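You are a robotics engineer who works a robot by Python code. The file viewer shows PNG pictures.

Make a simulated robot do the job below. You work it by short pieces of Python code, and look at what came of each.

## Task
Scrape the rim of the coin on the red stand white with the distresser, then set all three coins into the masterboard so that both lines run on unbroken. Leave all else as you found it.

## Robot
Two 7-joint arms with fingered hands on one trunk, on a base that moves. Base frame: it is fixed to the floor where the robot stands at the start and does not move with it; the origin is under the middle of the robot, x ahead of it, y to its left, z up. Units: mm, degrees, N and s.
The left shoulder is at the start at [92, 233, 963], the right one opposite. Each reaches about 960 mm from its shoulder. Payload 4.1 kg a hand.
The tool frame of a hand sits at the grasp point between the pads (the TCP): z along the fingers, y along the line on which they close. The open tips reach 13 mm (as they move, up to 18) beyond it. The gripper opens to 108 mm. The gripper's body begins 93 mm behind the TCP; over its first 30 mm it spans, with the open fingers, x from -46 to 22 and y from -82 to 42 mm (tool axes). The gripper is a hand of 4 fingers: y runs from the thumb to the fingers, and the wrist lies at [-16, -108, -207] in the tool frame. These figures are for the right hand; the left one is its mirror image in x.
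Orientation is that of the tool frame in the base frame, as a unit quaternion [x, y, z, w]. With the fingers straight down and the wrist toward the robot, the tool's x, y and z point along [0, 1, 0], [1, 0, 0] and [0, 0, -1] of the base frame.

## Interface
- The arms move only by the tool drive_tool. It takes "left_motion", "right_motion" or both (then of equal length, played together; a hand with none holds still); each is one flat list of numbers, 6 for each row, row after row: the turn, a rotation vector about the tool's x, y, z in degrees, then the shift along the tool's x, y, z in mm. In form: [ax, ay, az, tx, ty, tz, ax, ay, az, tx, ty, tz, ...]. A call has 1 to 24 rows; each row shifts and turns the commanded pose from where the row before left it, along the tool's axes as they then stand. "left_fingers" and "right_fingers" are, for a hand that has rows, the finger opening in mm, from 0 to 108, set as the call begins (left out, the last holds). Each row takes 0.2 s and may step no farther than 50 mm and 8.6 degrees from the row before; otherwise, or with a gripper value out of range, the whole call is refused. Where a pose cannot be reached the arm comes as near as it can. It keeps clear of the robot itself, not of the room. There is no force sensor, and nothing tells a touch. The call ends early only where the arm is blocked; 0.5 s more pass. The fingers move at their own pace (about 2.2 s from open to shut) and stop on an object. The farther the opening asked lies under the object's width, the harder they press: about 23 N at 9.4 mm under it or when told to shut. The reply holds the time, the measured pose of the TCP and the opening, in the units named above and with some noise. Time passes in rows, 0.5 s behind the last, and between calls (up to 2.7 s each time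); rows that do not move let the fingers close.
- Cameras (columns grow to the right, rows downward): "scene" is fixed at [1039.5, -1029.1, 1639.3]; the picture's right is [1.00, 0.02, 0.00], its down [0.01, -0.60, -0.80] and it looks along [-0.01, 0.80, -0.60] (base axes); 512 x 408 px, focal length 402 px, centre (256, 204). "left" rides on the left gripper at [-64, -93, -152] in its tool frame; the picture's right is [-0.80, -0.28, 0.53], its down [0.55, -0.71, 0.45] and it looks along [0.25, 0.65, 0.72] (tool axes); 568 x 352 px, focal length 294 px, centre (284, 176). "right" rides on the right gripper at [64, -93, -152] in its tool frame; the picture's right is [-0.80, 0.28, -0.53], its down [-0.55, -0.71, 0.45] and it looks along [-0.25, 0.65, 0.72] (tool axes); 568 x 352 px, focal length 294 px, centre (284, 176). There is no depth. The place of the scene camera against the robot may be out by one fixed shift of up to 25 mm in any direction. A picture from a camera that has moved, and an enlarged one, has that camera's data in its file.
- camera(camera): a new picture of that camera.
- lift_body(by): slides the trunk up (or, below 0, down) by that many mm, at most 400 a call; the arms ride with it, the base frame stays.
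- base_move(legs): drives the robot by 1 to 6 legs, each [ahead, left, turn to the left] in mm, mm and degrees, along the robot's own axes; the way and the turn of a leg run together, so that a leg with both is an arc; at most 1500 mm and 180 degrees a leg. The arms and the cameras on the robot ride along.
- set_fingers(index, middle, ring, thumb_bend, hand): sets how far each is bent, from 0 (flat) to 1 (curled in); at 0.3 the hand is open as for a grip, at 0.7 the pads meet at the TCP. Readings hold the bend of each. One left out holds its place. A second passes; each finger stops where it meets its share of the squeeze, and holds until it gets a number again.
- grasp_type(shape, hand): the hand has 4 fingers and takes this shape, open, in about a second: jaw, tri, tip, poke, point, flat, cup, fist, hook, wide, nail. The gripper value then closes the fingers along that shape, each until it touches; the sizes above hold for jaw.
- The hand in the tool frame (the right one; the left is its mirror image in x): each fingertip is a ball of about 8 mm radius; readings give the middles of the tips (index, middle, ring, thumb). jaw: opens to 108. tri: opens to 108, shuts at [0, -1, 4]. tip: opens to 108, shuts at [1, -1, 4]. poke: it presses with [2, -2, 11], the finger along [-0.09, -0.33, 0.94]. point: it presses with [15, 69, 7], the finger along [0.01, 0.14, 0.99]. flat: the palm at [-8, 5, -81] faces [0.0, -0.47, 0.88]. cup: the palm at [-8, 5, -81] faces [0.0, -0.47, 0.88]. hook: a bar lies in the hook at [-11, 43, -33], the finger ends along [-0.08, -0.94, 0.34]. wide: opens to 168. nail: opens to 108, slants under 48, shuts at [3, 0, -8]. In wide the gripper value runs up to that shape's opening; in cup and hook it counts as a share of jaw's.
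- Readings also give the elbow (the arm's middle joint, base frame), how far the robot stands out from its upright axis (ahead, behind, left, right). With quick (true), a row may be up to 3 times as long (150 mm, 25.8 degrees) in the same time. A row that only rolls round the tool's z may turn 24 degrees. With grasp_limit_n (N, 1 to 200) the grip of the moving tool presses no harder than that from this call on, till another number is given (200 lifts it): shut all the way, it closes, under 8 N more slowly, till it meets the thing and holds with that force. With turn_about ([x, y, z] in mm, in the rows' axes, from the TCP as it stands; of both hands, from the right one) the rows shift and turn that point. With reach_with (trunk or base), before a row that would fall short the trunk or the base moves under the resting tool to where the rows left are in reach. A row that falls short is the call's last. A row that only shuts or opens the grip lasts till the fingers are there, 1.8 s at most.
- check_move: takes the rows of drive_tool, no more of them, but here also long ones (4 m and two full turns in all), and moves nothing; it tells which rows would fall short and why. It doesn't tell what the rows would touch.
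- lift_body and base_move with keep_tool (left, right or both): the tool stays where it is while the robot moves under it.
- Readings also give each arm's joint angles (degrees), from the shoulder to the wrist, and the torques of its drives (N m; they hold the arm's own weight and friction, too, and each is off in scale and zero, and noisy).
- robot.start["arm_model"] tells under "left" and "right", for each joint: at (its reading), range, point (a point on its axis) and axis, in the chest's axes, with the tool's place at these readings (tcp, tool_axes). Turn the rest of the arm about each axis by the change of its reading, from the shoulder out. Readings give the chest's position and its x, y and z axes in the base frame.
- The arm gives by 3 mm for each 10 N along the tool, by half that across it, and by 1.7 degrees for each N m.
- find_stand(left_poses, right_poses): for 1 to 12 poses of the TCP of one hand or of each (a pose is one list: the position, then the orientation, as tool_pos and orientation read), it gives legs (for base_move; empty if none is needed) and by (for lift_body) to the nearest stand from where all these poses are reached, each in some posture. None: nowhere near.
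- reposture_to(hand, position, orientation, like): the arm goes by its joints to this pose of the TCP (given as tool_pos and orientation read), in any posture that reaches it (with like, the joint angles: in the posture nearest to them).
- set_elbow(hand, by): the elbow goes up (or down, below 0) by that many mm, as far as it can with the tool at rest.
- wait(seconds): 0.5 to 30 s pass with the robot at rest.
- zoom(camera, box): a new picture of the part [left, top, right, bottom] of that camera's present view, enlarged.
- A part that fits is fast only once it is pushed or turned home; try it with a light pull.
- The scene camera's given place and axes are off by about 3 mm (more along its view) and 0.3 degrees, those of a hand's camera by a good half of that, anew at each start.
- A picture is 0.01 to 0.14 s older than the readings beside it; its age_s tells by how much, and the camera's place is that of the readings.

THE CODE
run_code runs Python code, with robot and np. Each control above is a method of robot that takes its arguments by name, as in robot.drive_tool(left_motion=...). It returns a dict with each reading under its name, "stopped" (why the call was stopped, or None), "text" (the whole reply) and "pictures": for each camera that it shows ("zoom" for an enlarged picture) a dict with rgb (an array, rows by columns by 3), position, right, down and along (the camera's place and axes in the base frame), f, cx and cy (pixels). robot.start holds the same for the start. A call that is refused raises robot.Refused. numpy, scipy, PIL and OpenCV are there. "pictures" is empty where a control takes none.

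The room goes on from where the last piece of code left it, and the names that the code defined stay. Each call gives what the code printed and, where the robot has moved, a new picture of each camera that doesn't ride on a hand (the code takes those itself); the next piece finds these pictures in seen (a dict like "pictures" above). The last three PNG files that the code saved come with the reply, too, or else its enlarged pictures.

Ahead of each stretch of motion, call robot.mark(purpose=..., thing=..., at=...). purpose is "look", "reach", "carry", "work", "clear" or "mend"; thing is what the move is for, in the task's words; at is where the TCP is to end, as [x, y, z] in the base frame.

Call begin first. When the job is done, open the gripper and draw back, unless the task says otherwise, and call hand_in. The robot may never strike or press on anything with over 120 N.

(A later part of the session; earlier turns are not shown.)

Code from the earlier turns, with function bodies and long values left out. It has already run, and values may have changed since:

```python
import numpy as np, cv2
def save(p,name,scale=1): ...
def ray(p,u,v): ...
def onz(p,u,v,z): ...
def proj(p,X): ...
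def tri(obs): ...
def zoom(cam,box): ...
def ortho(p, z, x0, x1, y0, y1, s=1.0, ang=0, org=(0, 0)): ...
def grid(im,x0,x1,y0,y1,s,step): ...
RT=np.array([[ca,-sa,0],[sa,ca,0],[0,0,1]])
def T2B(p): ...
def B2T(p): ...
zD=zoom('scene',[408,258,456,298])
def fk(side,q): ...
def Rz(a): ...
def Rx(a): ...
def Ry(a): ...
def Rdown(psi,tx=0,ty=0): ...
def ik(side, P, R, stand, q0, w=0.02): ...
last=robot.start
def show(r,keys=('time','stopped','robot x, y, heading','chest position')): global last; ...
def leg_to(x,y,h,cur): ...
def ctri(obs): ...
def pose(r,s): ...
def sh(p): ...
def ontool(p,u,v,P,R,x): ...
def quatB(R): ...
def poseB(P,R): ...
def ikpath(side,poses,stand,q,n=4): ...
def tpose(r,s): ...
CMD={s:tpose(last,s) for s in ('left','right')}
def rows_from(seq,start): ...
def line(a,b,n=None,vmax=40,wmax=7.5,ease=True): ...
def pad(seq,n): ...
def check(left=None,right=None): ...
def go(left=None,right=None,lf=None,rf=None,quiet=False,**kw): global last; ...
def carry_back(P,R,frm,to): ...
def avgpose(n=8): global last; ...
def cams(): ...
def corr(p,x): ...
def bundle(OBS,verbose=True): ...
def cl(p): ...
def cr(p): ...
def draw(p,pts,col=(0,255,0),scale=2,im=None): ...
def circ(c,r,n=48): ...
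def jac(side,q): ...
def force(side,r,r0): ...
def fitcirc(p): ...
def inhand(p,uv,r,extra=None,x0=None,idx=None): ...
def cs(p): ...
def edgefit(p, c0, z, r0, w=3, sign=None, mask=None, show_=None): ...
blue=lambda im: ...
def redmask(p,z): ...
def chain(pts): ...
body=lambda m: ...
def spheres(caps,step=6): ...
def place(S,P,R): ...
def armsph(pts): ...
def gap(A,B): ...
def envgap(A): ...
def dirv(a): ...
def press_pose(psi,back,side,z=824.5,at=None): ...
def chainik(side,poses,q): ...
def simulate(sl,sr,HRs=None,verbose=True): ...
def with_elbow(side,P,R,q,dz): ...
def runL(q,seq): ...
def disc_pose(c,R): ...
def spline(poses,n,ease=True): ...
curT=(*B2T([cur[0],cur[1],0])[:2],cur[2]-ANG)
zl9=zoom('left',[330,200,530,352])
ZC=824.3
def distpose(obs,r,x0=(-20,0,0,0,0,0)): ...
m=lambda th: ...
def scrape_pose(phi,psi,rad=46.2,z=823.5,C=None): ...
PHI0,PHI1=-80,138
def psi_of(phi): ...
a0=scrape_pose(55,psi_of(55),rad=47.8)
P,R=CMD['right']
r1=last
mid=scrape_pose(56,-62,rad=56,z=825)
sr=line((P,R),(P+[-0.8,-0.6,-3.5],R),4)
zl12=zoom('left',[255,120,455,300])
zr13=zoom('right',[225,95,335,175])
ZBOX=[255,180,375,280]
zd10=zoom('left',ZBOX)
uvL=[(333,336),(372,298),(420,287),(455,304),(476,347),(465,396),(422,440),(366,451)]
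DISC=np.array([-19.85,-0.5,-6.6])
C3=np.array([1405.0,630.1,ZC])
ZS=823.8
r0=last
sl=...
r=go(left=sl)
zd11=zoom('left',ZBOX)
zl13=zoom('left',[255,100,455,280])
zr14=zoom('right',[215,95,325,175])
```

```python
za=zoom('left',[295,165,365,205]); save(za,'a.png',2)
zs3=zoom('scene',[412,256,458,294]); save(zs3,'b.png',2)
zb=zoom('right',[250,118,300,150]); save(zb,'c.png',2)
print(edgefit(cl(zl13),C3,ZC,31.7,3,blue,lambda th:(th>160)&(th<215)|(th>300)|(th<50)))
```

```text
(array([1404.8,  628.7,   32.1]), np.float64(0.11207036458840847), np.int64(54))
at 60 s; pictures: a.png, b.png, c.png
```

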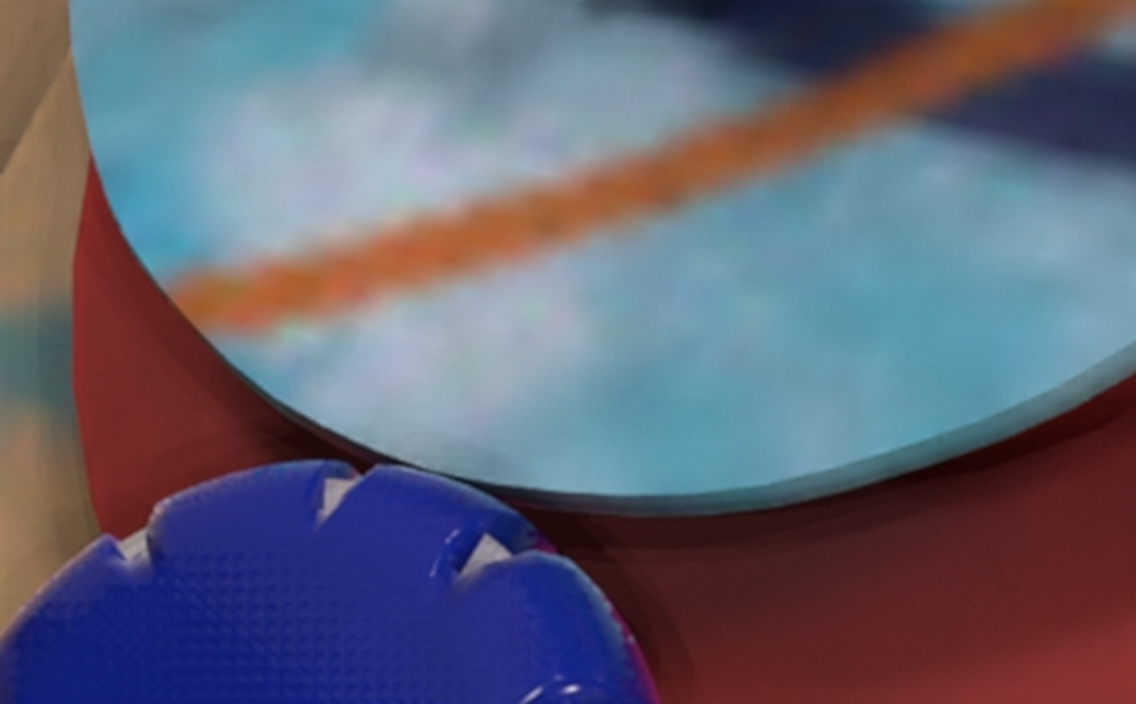

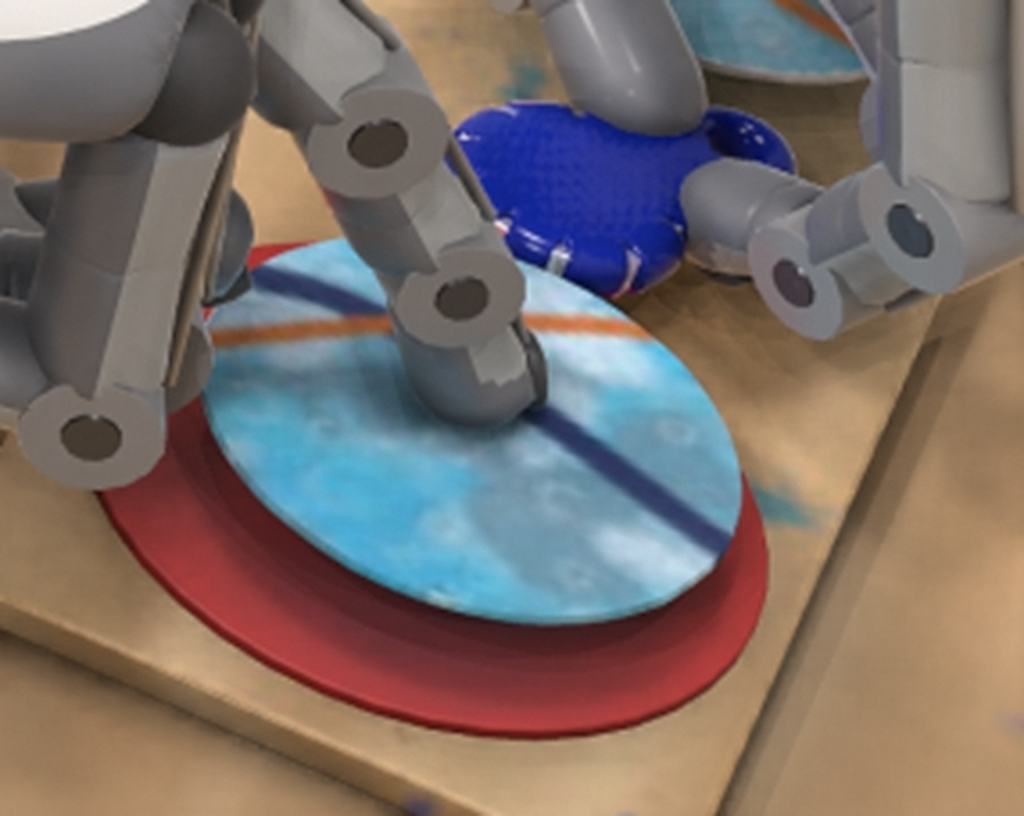

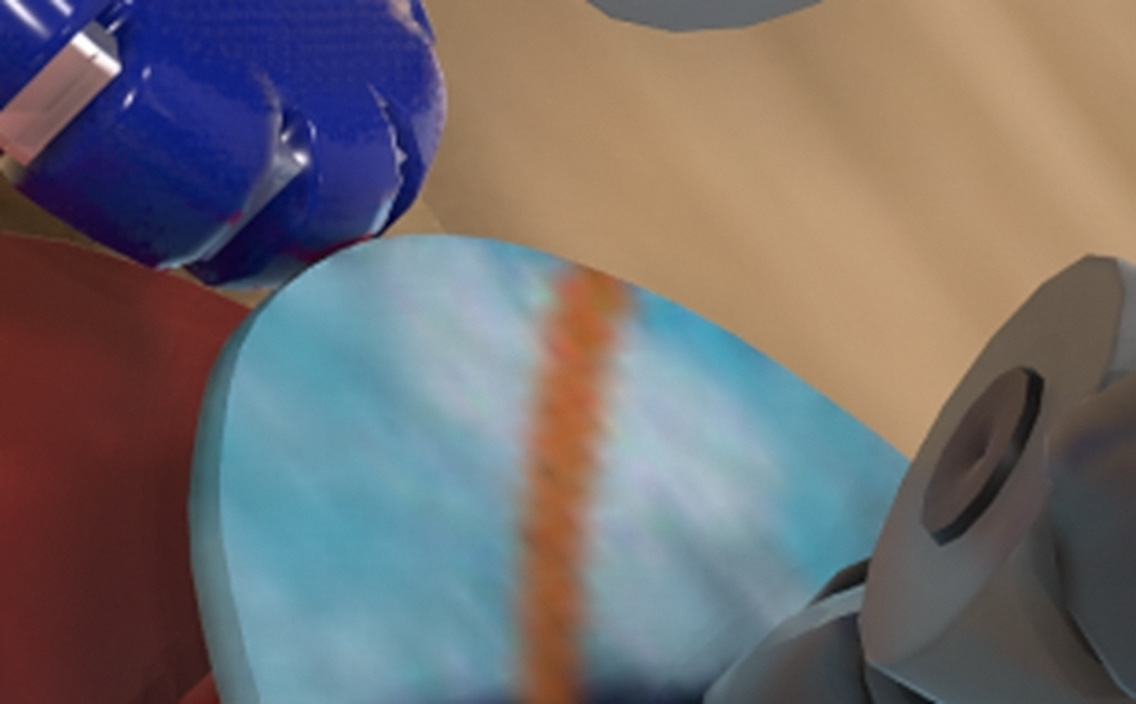

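```python
r0=last
ZS=823.0
ph=[92,86,79,72,65,60,58,62,69,76,83,90,94,90,83,76,69,62,58,62,69,76,80]
sl=[scrape_pose(p,psi_of(p),44.0 if i else 44.6,ZS) for i,p in enumerate(ph)]
r=go(left=sl); print(force('left',r,r0),force('right',r,r0),r['left_fingertips'],r['left_gripper_width'])
zd12=zoom('left',ZBOX); save(zd12,'a.png',2)
zl14=zoom('left',[255,100,455,280]); save(zl14,'b.png',2)
zs4=zoom('scene',[412,256,458,294]); save(zs4,'c.png',2)
print(edgefit(cl(zl14),C3,ZC,31.7,3,blue,lambda th:(th>160)&(th<215)|(th>300)|(th<50)))
print(edgefit(cs(zs3),C3,ZC,31.7,3,blue,lambda th:(th>190)|(th<50)),edgefit(cs(zs4),C3,ZC,31.7,3,blue,lambda th:(th>190)|(th<50)),edgefit(cs(zD),C3,ZC,31.7,3,blue,lambda th:(th>190)|(th<50)))
```

```text
{'time': 65.5, 'stopped': None}
left T [1425.8  687.4  817.2] psi -43.6 z [  1.1  -3.8 -99.9] w 5.6 q [ 47.  28. -38.  86.  68. -70. -26.] elbow [1012.  804.  975.]
right T [1349.7  588.8  812.2] psi 27.8 z [ 29.5   0.6 -95.5] w 103.7 q [ 54.  24. -85. 110.   2. -99.  94.] elbow [1337.  212.  982.]
left err [-1.   0.2  1.1] [-0.1  0.1  0.1]
[ 1.  -1.  -1.4] [-1.6  1.3 -2.2] [[-5.8, 11.0, -8.4], [8.7, -1.5, -63.1], [27.3, -5.2, -71.0], [-2.5, -10.9, -9.0]] 5.6
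(array([1403.2,  629.3,   31.8]), np.float64(0.1041964216508866), np.int64(54))
(array([1405. ,  628.1,   32.1]), np.float64(0.09806795255891387), np.int64(73)) (array([1404.4,  627.7,   32.1]), np.float64(0.08855405040860376), np.int64(73)) (array([1406.7,  627.9,   32.1]), np.float64(0.1001406388883197), np.int64(73))
at 66 s; pictures: scene, a.png, b.png, c.png
```

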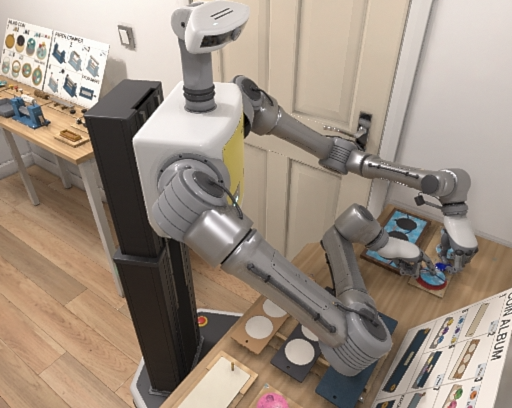

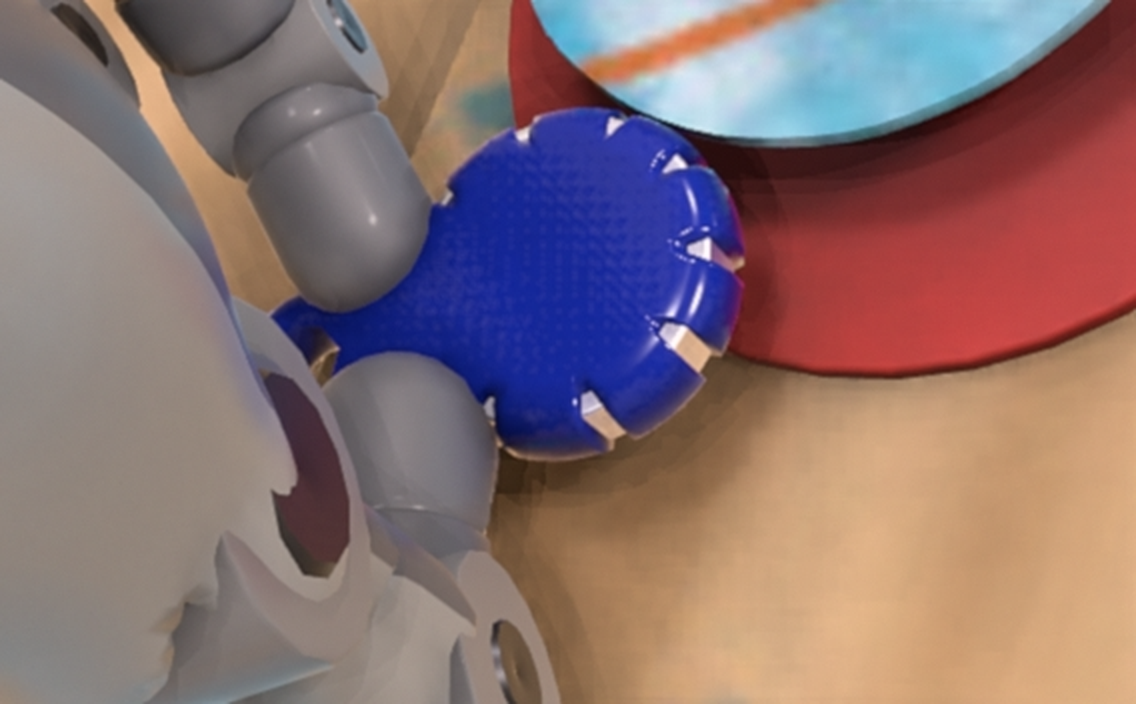

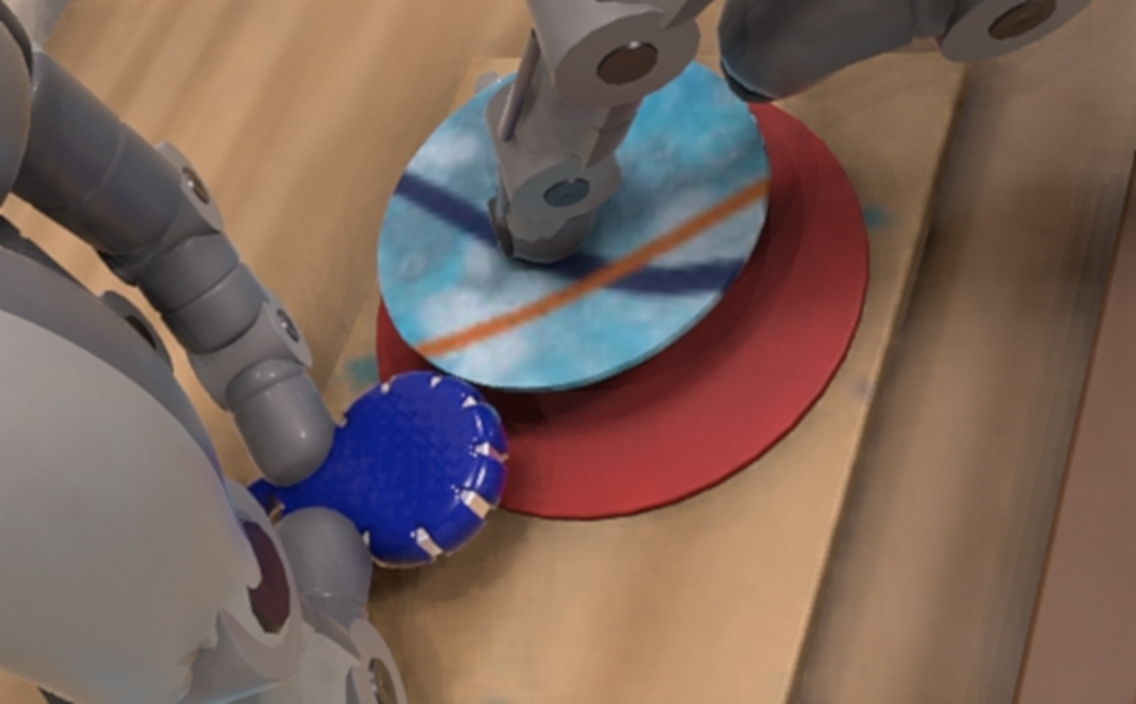

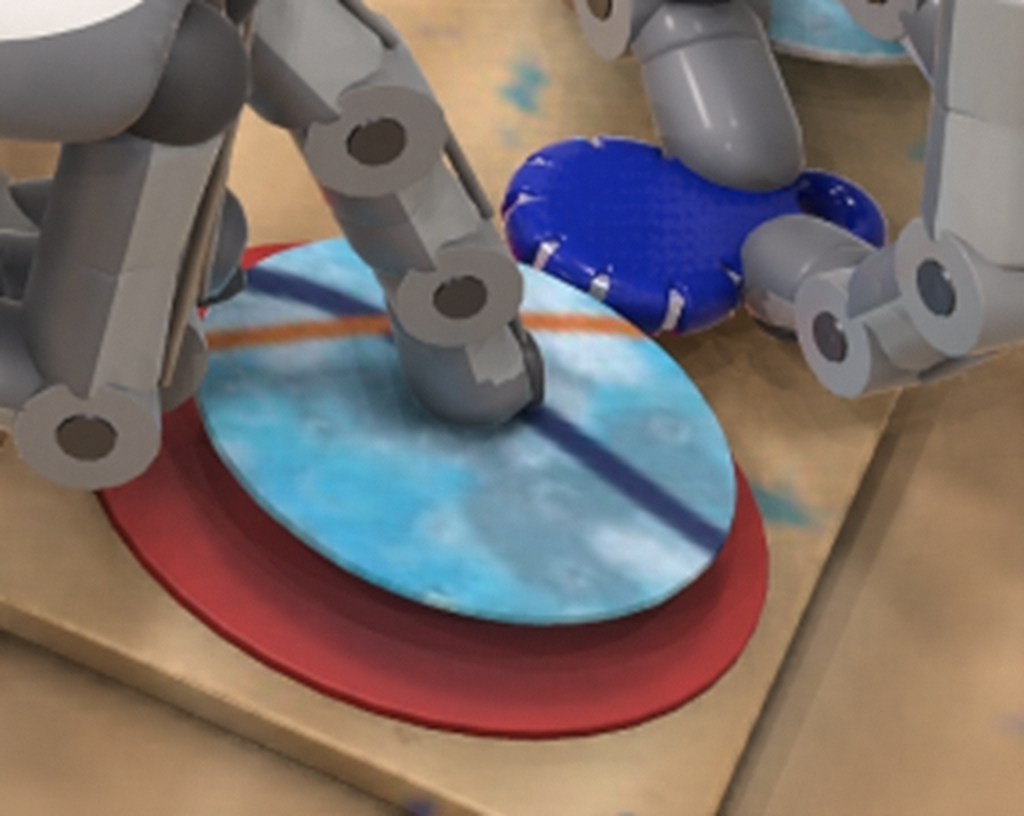

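```python
zr15=zoom('right',[215,95,325,175]); save(zr15,'a.png',2)
uvL=[(447,198),(523,134),(614,125),(675,163),(700,249),(673,333),(590,401),(490,405)]
x=distpose([(cl(zd12),range(8),uvL)],last)
print(last['left_joint angles'],last['left_joint torques'],r0['left_joint angles'],r0['left_joint torques'])
print(last['right_joint torques'],r0['right_joint torques'],last['right_fingertips'])
# gravity model of the hand from free-air readings
FREE=[([88,47.8,-35.8,112,71.8,-115.4,70.4],[12.94,6.99,9.99,-3.87,-1.03,0.36,0]),([69.4,29.6,-57.4,84.8,74,-61.7,-0.6],[15.67,7.12,11.68,1.61,-0.62,0.84,-0.04]),([66,19,-60,63,75,-53,-17],[16.14,5.75,9.77,3.19,-0.53,0.69,0.12]),([65,18,-60,62,75,-52,-18],[16.52,6.08,9.83,3.32,-0.45,0.83,-0.01]),([76.5,1.2,-41.2,26.1,87.7,-96,-92.4],[16.54,6.66,4.35,5.07,0.09,-0.16,0.11]),([66,19,-60,63,75,-53,-17],[16.57,5.75,10.46,2.41,-0.48,0.83,-0.03])]
def grow(side,q):
    J=jac(side,q); p,R,_=fk(side,q); g=np.array([0,0,1.])
    return np.array([[J[:3,j]@g]+[J[3:,j]@np.cross(R[:,k],g) for k in range(3)]+list(np.eye(3)[j-4]) for j in (4,5,6)])
A=np.vstack([grow('left',q) for q,t in FREE]); b=np.concatenate([t[4:] for q,t in FREE])
GP=np.linalg.lstsq(np.vstack([A,np.diag([0.001,0.01,0.01,0.01,1,1,1])]),np.r_[b,np.zeros(7)],rcond=None)[0]; print(np.round(GP,2).tolist(),np.round(A@GP-b,2).tolist())
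def wforce(r):
    q=r['left_joint angles']; J=jac('left',q); p,R,_=fk('left',q); d=R@DISC/1000
    Jv=J[:3]+np.cross(J[3:].T,d).T; dt=np.array(r['left_joint torques'])[4:]-grow('left',q)@GP
    Jt=(Rz(curT[2])@Jv)[:2,4:]
    return np.round(np.linalg.lstsq(Jt.T,-dt,rcond=None)[0],1),np.round(dt,2).tolist()
print(wforce(r0),wforce(last))
```

```text
in hand [-17.9   0.1  -1.9   2.    1.9   9.2] res 1.5 centre [1413.5  674.4  819.4]
[46.6, 27.9, -37.8, 86.1, 68.2, -69.5, -25.5] [13.87, 6.17, 9.75, 6.01, -0.03, 0.7, 0.09] [43.2, 28.3, -36.1, 91.1, 62.3, -70.0, -18.1] [13.2, 5.31, 9.4, 6.18, -0.25, 0.89, 0.04]
[12.19, 3.49, 6.51, 2.18, 0.85, 0.21, -0.24] [11.4, 1.99, 5.37, 2.35, 1.25, 0.34, -0.29] [[15.3, 68.2, -0.1], [-10.6, -7.9, -60.9], [-27.0, -11.1, -67.9], [11.3, 34.0, -29.1]]
[10.44, 0.13, -0.41, 0.46, 0.0, 0.08, -0.0] [-0.02, -0.0, 0.02, -0.01, -0.03, 0.06, 0.03, 0.08, -0.12, -0.01, -0.05, 0.02, 0.04, -0.01, -0.01, -0.02, -0.06, 0.03]
(array([-0.2,  0.4]), [0.08, 0.06, 0.01]) (array([0.7, 0.7]), [0.2, -0.09, 0.06])
at 66 s; pictures: a.png
```

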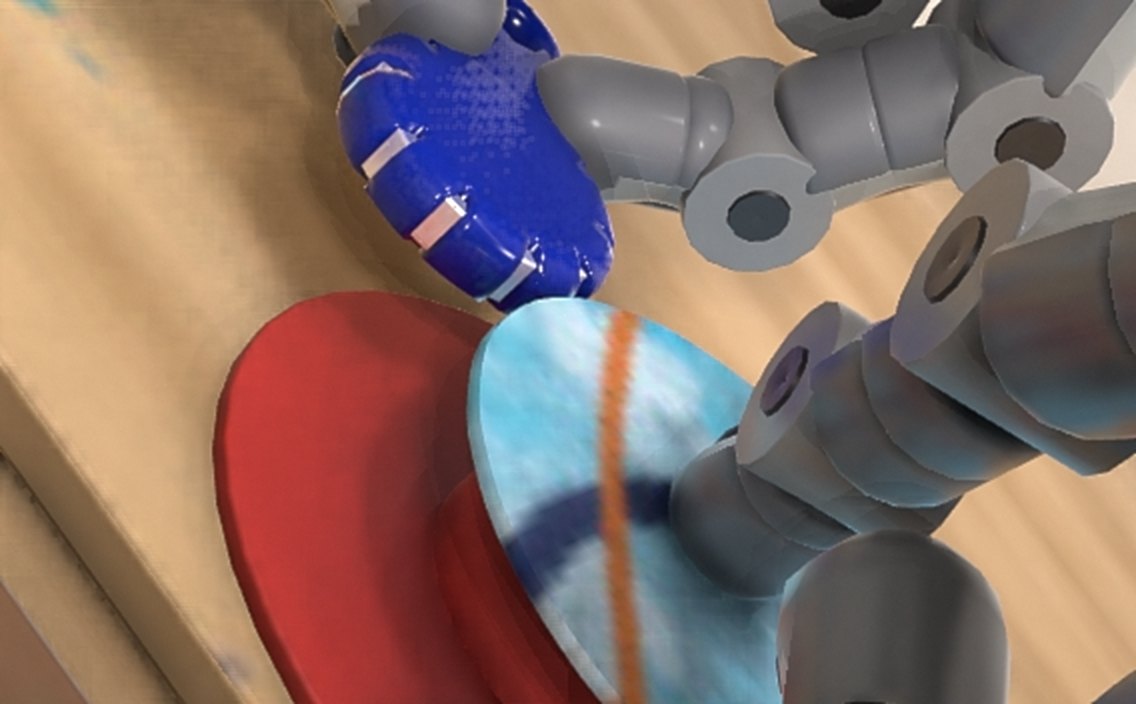

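```python
x=distpose([(cl(zd12),range(8),uvL),(cr(zr15),[5,4,3,2],[(402,135),(454,203),(528,258),(582,274)])],last)
ZS=823.4
def stroke(phs,rad,z=None,**kw):
    rads=np.broadcast_to(rad,len(phs))
    r=go(left=[scrape_pose(p,psi_of(p),a,ZS if z is None else z) for p,a in zip(phs,rads)],quiet=True,**kw)
    F,dt=wforce(r); e=dirv(phs[-1])[:2]
    print('phi',phs[-1],'Fn',round(F@e,1),'Ft',round(F@[-e[1],e[0]],1),dt,r['left_gripper_width'],r['left_fingertips'][0],r['left_fingertips'][3]); return r
r=stroke([76,70,64,58,52,48],[43,42,41.5,41.5,41.5,41.5])
zd13=zoom('left',ZBOX); save(zd13,'a.png',2)
zl15=zoom('left',[255,100,455,280]); save(zl15,'b.png',2)
zs5=zoom('scene',[412,256,458,294]); save(zs5,'c.png',2)
print(edgefit(cs(zs5),C3,ZC,31.7,3,blue,lambda th:(th>190)|(th<20)))
```

```text
in hand [-19.2  -2.4  -5.9   4.8   0.1   8.4] res 9.0 centre [1410.8  675.4  823.4]
left err [-0.7  1.9 -0.6] [-0.1 -0.  -0.3]
phi 48 Fn 4.7 Ft 0.1 [1.0, -0.48, 0.28] 6.2 [-3.4, 10.5, -7.8] [-2.5, -10.9, -9.0]
(array([1404.3,  627.2,   31.9]), np.float64(0.05370090921236681), np.int64(63))
at 68 s; pictures: scene, a.png, b.png, c.png
```

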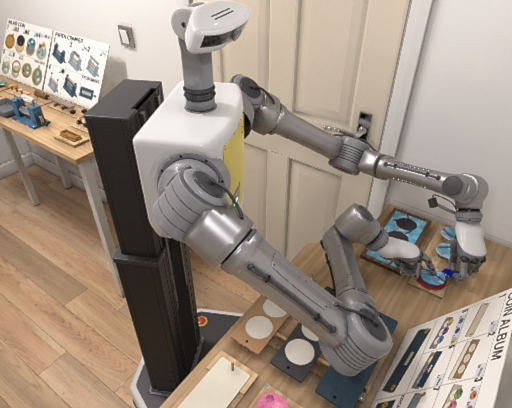

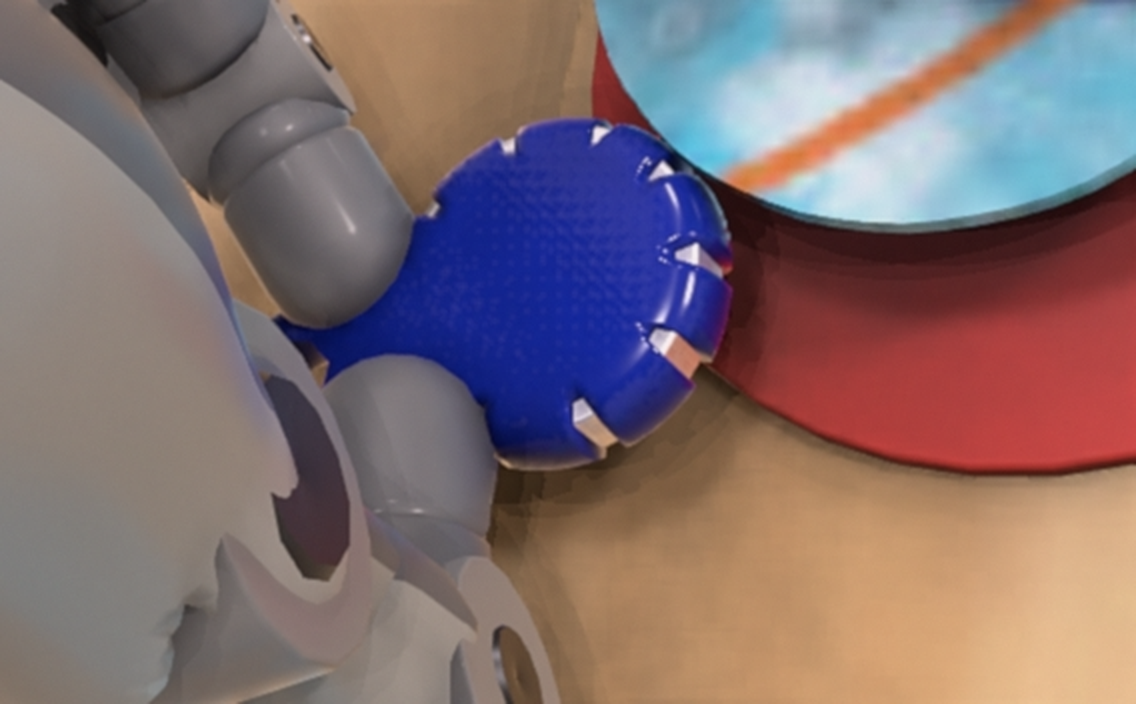

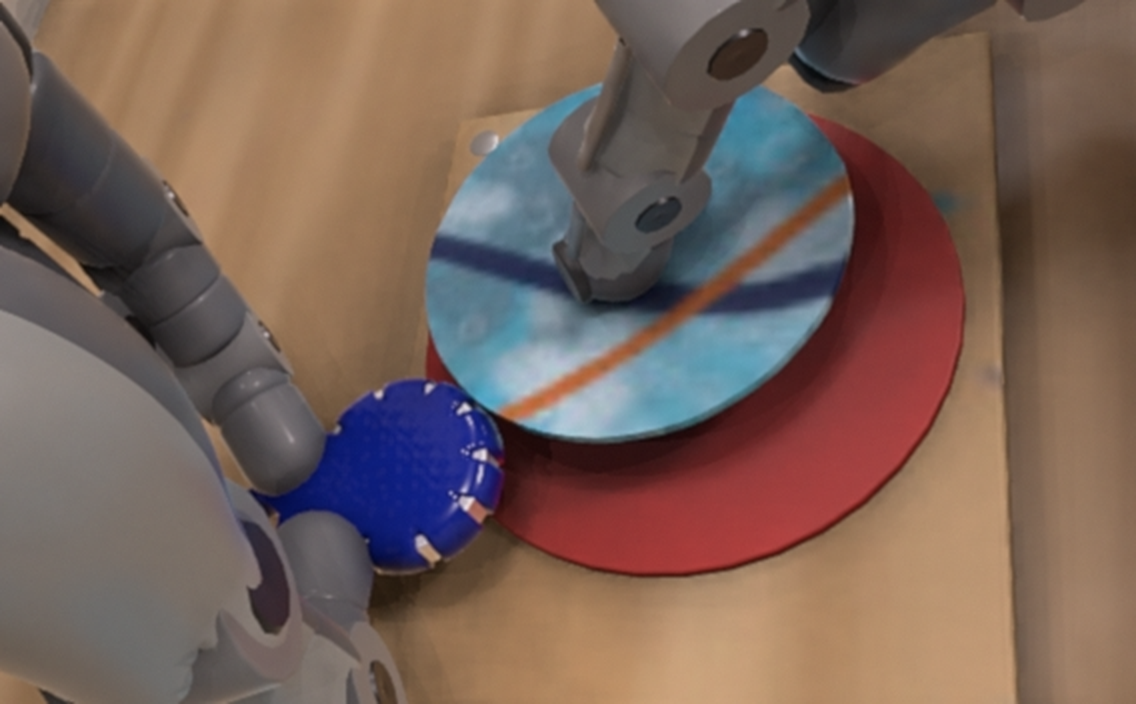

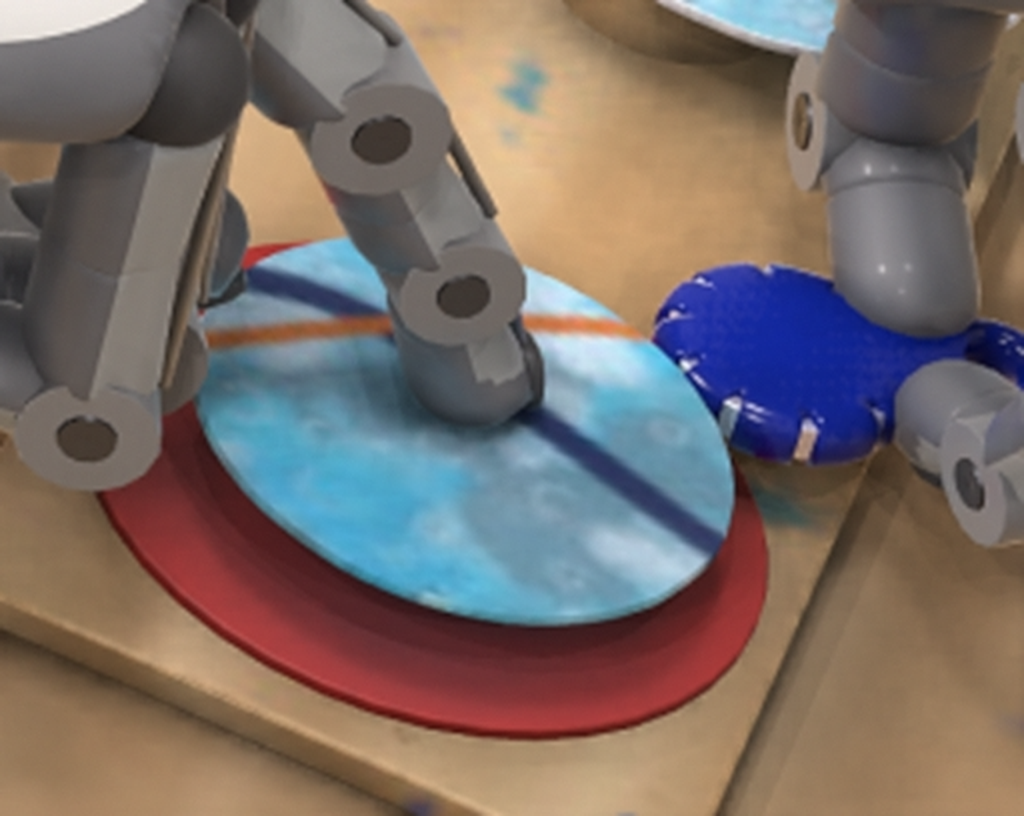

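```python
ph=[44,37,30,23,16,10,8,13,20,27,34,40,42,37,30,23,16,10,8,13,20,27,34,40]
r=stroke(ph,42.0)
zd13=zoom('left',ZBOX); save(zd13,'a.png',2)
zl15=zoom('left',[255,100,455,280]); save(zl15,'b.png',2)
zs5=zoom('scene',[412,256,458,294]); save(zs5,'c.png',2)
print(edgefit(cs(zs5),C3,ZC,31.7,3,blue,lambda th:(th>190)|(th<10)))
```

```text
left err [-2.2 -0.8  0.3] [ 0.1  0.3 -0. ]
phi 40 Fn -0.2 Ft 0.2 [-0.01, 0.05, -0.04] 5.4 [-3.4, 10.5, -7.8] [-1.9, -9.4, -8.3]
(array([1403.5,  627. ,   31.8]), np.float64(0.06508031595474861), np.int64(60))
at 76 s; pictures: scene, a.png, b.png, c.png
```

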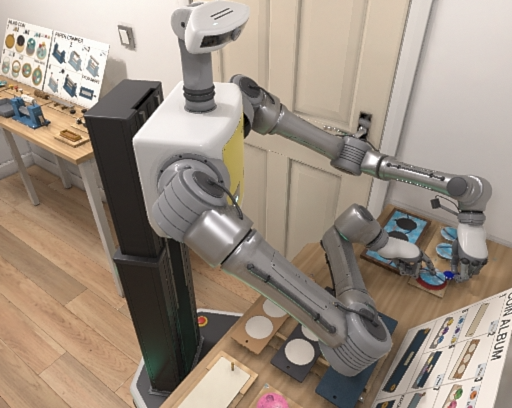

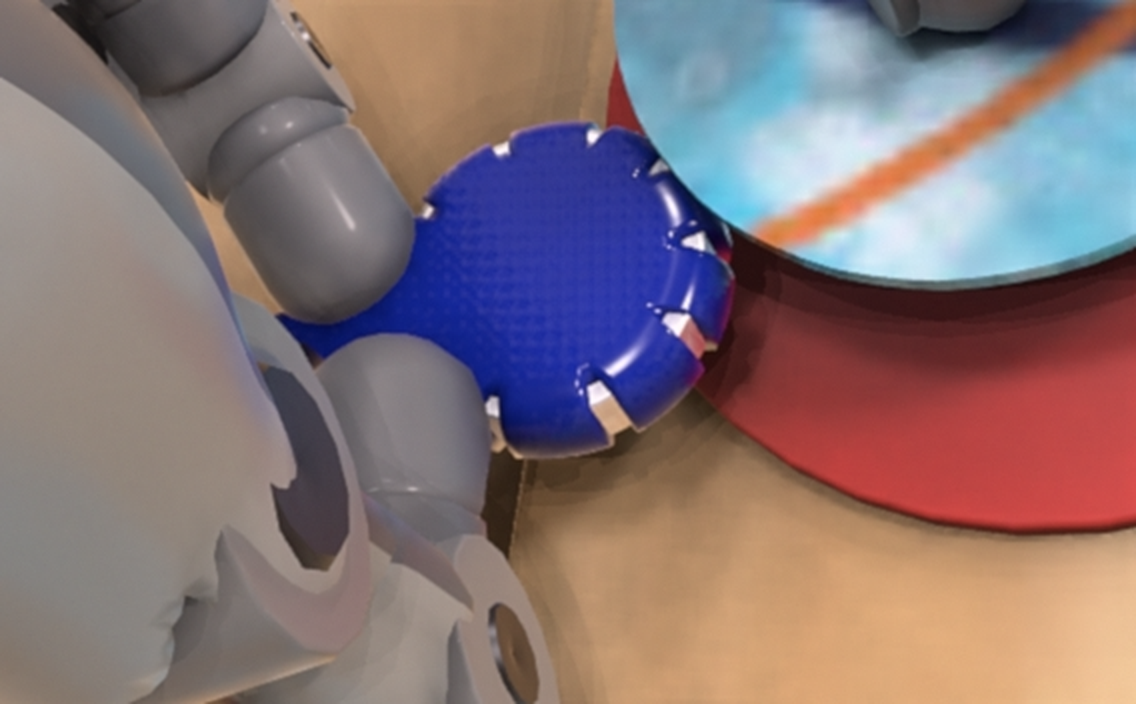

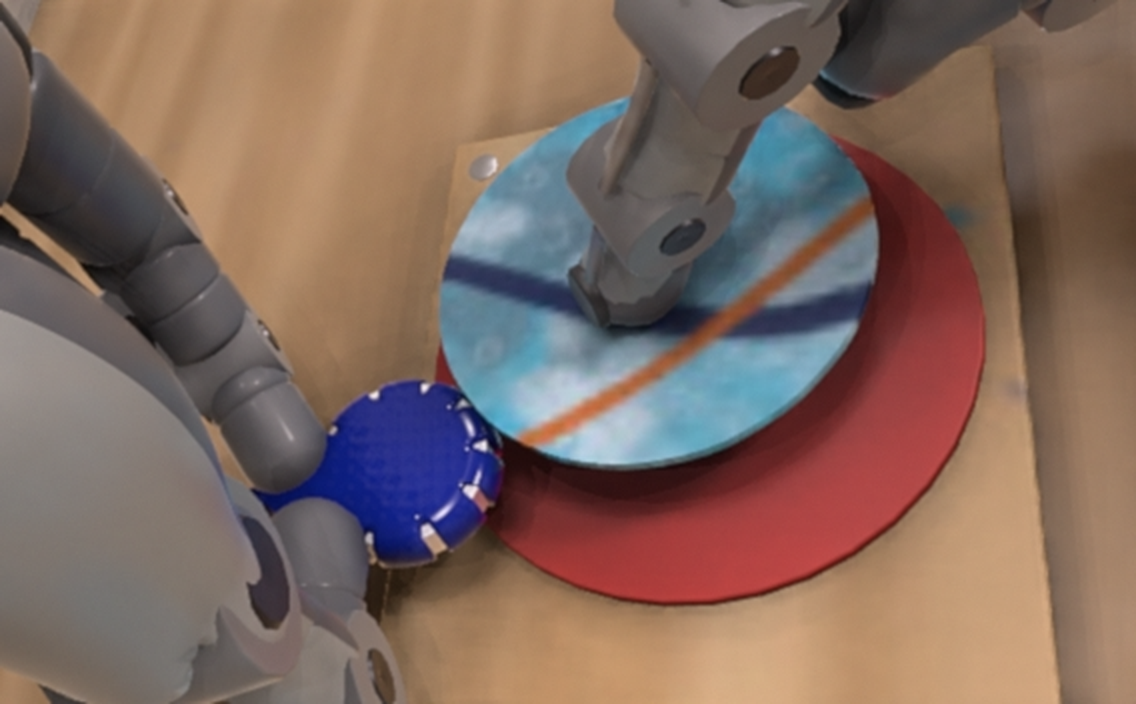

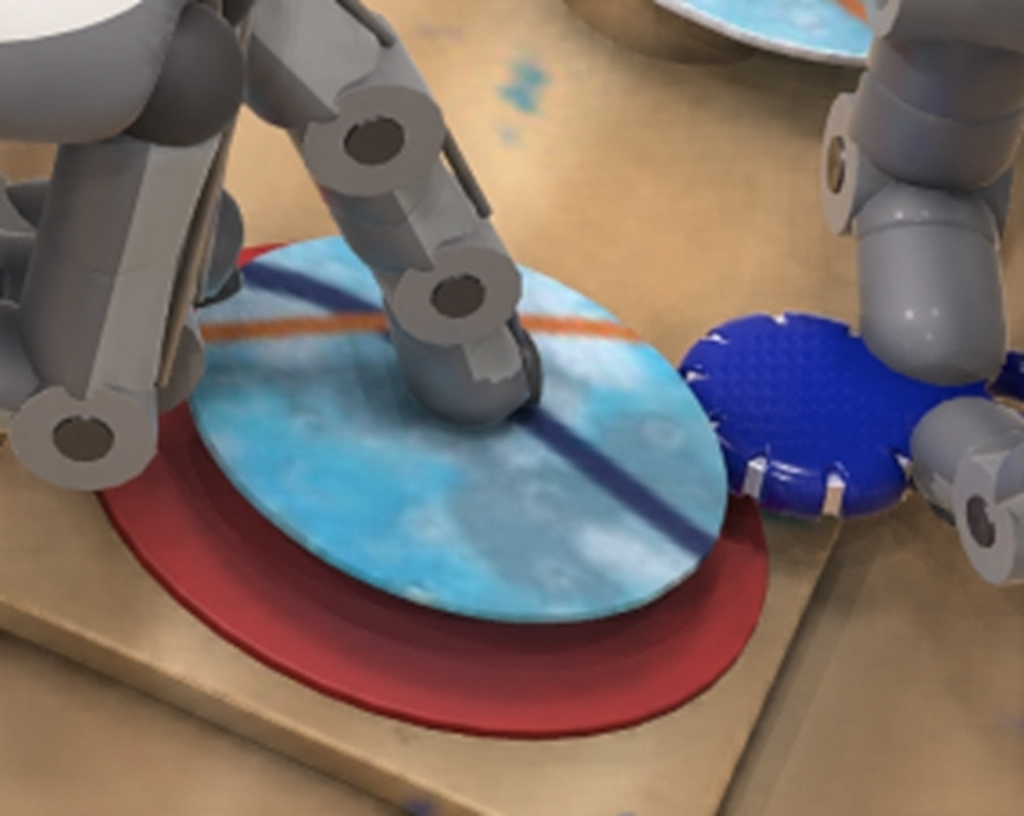

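```python
def polar(p,c,z=ZC,r0=26,r1=35,s=14,a0=0,a1=360,k=3):
    th=np.radians(np.arange(a0,a1,1/k)); rs=np.arange(r1,r0,-1/s)
    X=np.stack([c[0]+np.outer(rs,np.cos(th)),c[1]+np.outer(rs,np.sin(th)),np.full((len(rs),len(th)),z)],-1)
    uv=proj(p,(RT@X.reshape(-1,3).T).T).reshape(len(rs),len(th),2).astype(np.float32)
    im=cv2.remap(p['rgb'],uv[...,0]-.5,uv[...,1]-.5,cv2.INTER_CUBIC)
    for a in range(int(np.ceil(a0/30)*30),a1,30): cv2.putText(im,str(a),(int((a-a0)*k),10),0,0.35,(0,255,0),1)
    return im
zl16=zoom('left',[325,150,395,235]); save(zl16,'b.png',2)
c=edgefit(cl(zl15),C3,ZC,31.7,3,blue,lambda th:(th>160)&(th<215)|(th>270)|(th<20))[0]; print(c)
ims=[polar(cl(zl12),(1404.9,630.2),a0=-30,a1=150,k=6),polar(cl(zl15),c,a0=-30,a1=150,k=6),polar(cs(zD),(1406.7,627.9),a0=-30,a1=150,k=6),polar(cs(zs5),(1403.5,627),a0=-30,a1=150,k=6),polar(cl(zl9),(1402.3,743),a0=150,a1=330,k=6)]
save(np.vstack(ims),'a.png')
zr16=zoom('right',[245,95,335,165]); save(zr16,'c.png',2)
x=distpose([(cl(zd13),range(8),[(427,210),(502,149),(593,135),(657,167),(695,241),(676,320),(597,390),(493,405)])],last)
```

```text
[1402.7  627.8   31.8]
in hand [-15.4   2.6   1.4   2.    9.5   2. ] res 1.1 centre [1440.5  655.6  815.8]
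at 76 s; pictures: b.png, a.png, c.png
```

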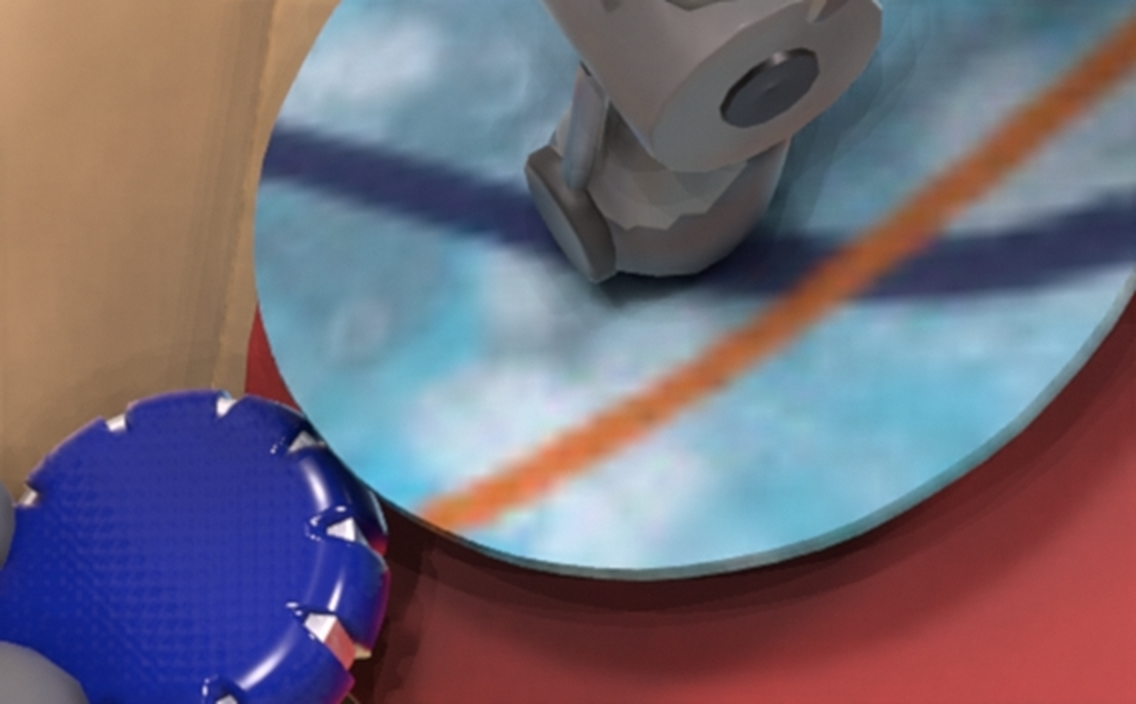

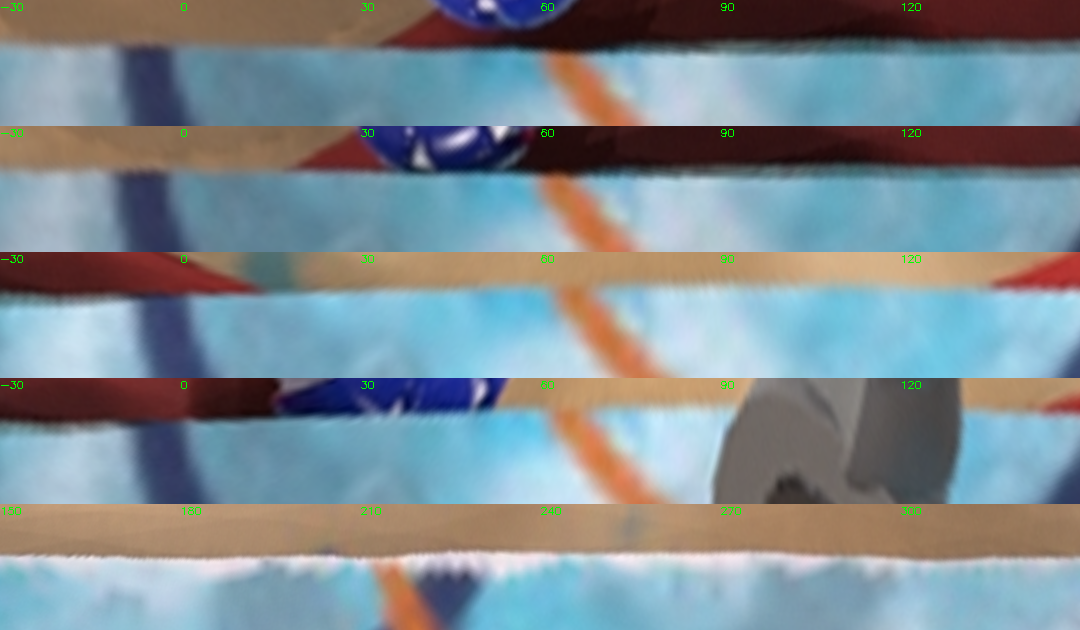

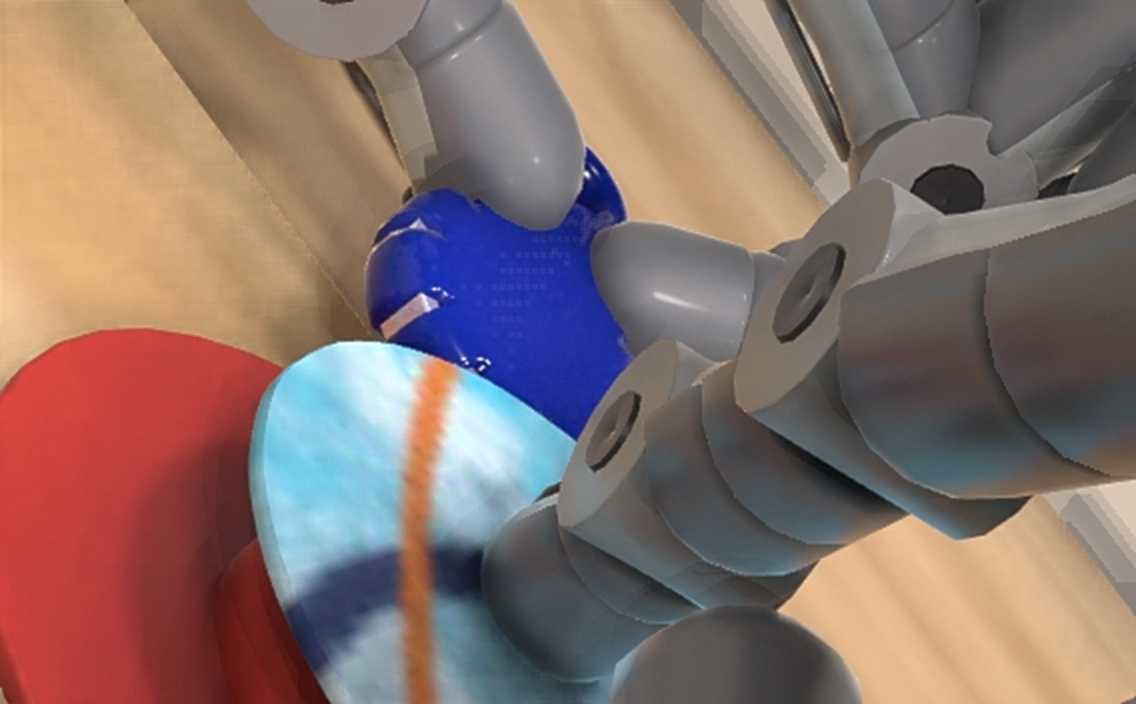

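```python
x=distpose([(cl(zd13),range(8),[(427,210),(502,149),(593,135),(657,167),(695,241),(676,320),(597,390),(493,405)]),(cr(zr16),[5,6],[(428,299),(419,227)])],last)
DISC=x[:3].copy()
Rm=Rdown(-45)@Ry(-3)
P,R=CMD['left']
tgt=disc_pose([1485,648,805.0],Rm)
robot.mark(purpose='mend',thing='distresser',at=list(T2B(tgt[0])))
way=[(P,R),(P+dirv(30)*12+[0,0,2],R),disc_pose([1472,652,822],Rdown(-50)@Ry(-3)),disc_pose([1484,648,813],Rm),tgt]
sl=spline(way,10); o=runL(np.array(last['left_joint angles']),sl); print(o[:,3],o[:,7],o[:,-1])
r0=last
r=go(left=sl,quiet=True); print(B2T(r['left_tool_pos']),force('left',r,r0),r['left_fingertips'])
za=zoom('left',ZBOX); save(za,'a.png',2)
```

```text
in hand [-17.2  -1.6  -5.1   6.5   9.    1.8] res 5.7 centre [1436.8  658.5  822.2]
[69 66 65 65 64 63 63 62 61 60] [0 0 0 0 0 0 0 0 0 0] [36 41 46 52 57 62 66 69 71 74]
left err [-1.  -0.4  1.7] [ 0.1  0.1 -0.1]
[1497.   658.4  800.7] [1.  0.1 1. ] [[-3.4, 10.5, -7.8], [8.7, -1.5, -63.1], [27.3, -5.2, -71.0], [-1.9, -9.4, -8.3]]
at 79 s; pictures: scene, a.png
```

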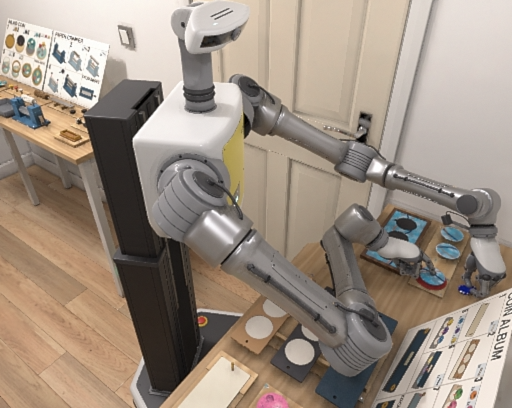

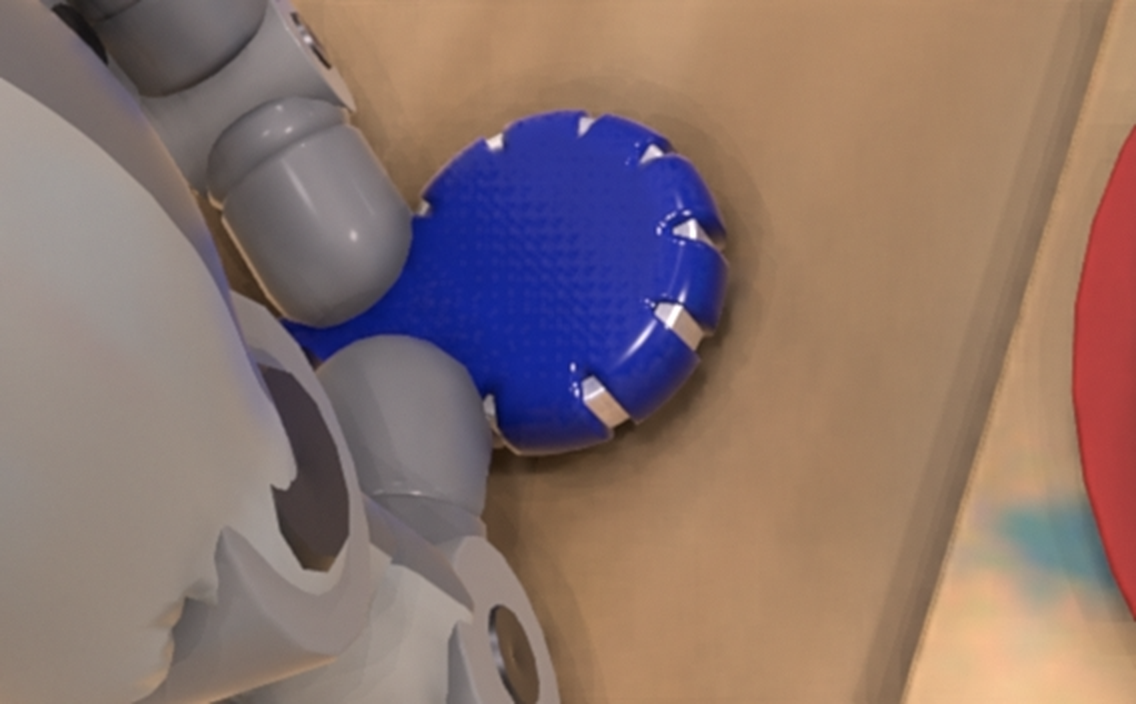

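```python
P,R=CMD['left']
r=go(left=[(P,R),(P,R),(P+[0,0,2],R)]+line((P+[0,0,2],R),(P+[0,0,36],Rdown(-45)),4),lf=30,quiet=True)
r=robot.grasp_type(shape='tri',hand='left'); last=r; print(r['left_fingertips'],r['left_gripper_width'],r['stopped'])
zd14=zoom('left',[270,200,390,300]); save(zd14,'a.png',2)
L6=robot.camera(camera='left')['pictures']['left']; save(L6,'b.png',2)
```

```text
left err [ 0.1 -0.7  0.5] [ 0.1 -0.1  0.1]
[[-7.8, 57.5, 4.9], [10.4, 57.6, 5.2], [27.1, -8.0, -60.0], [7.3, -60.5, 2.8]] 101.2 None
at 86 s; pictures: scene, a.png, b.png
```

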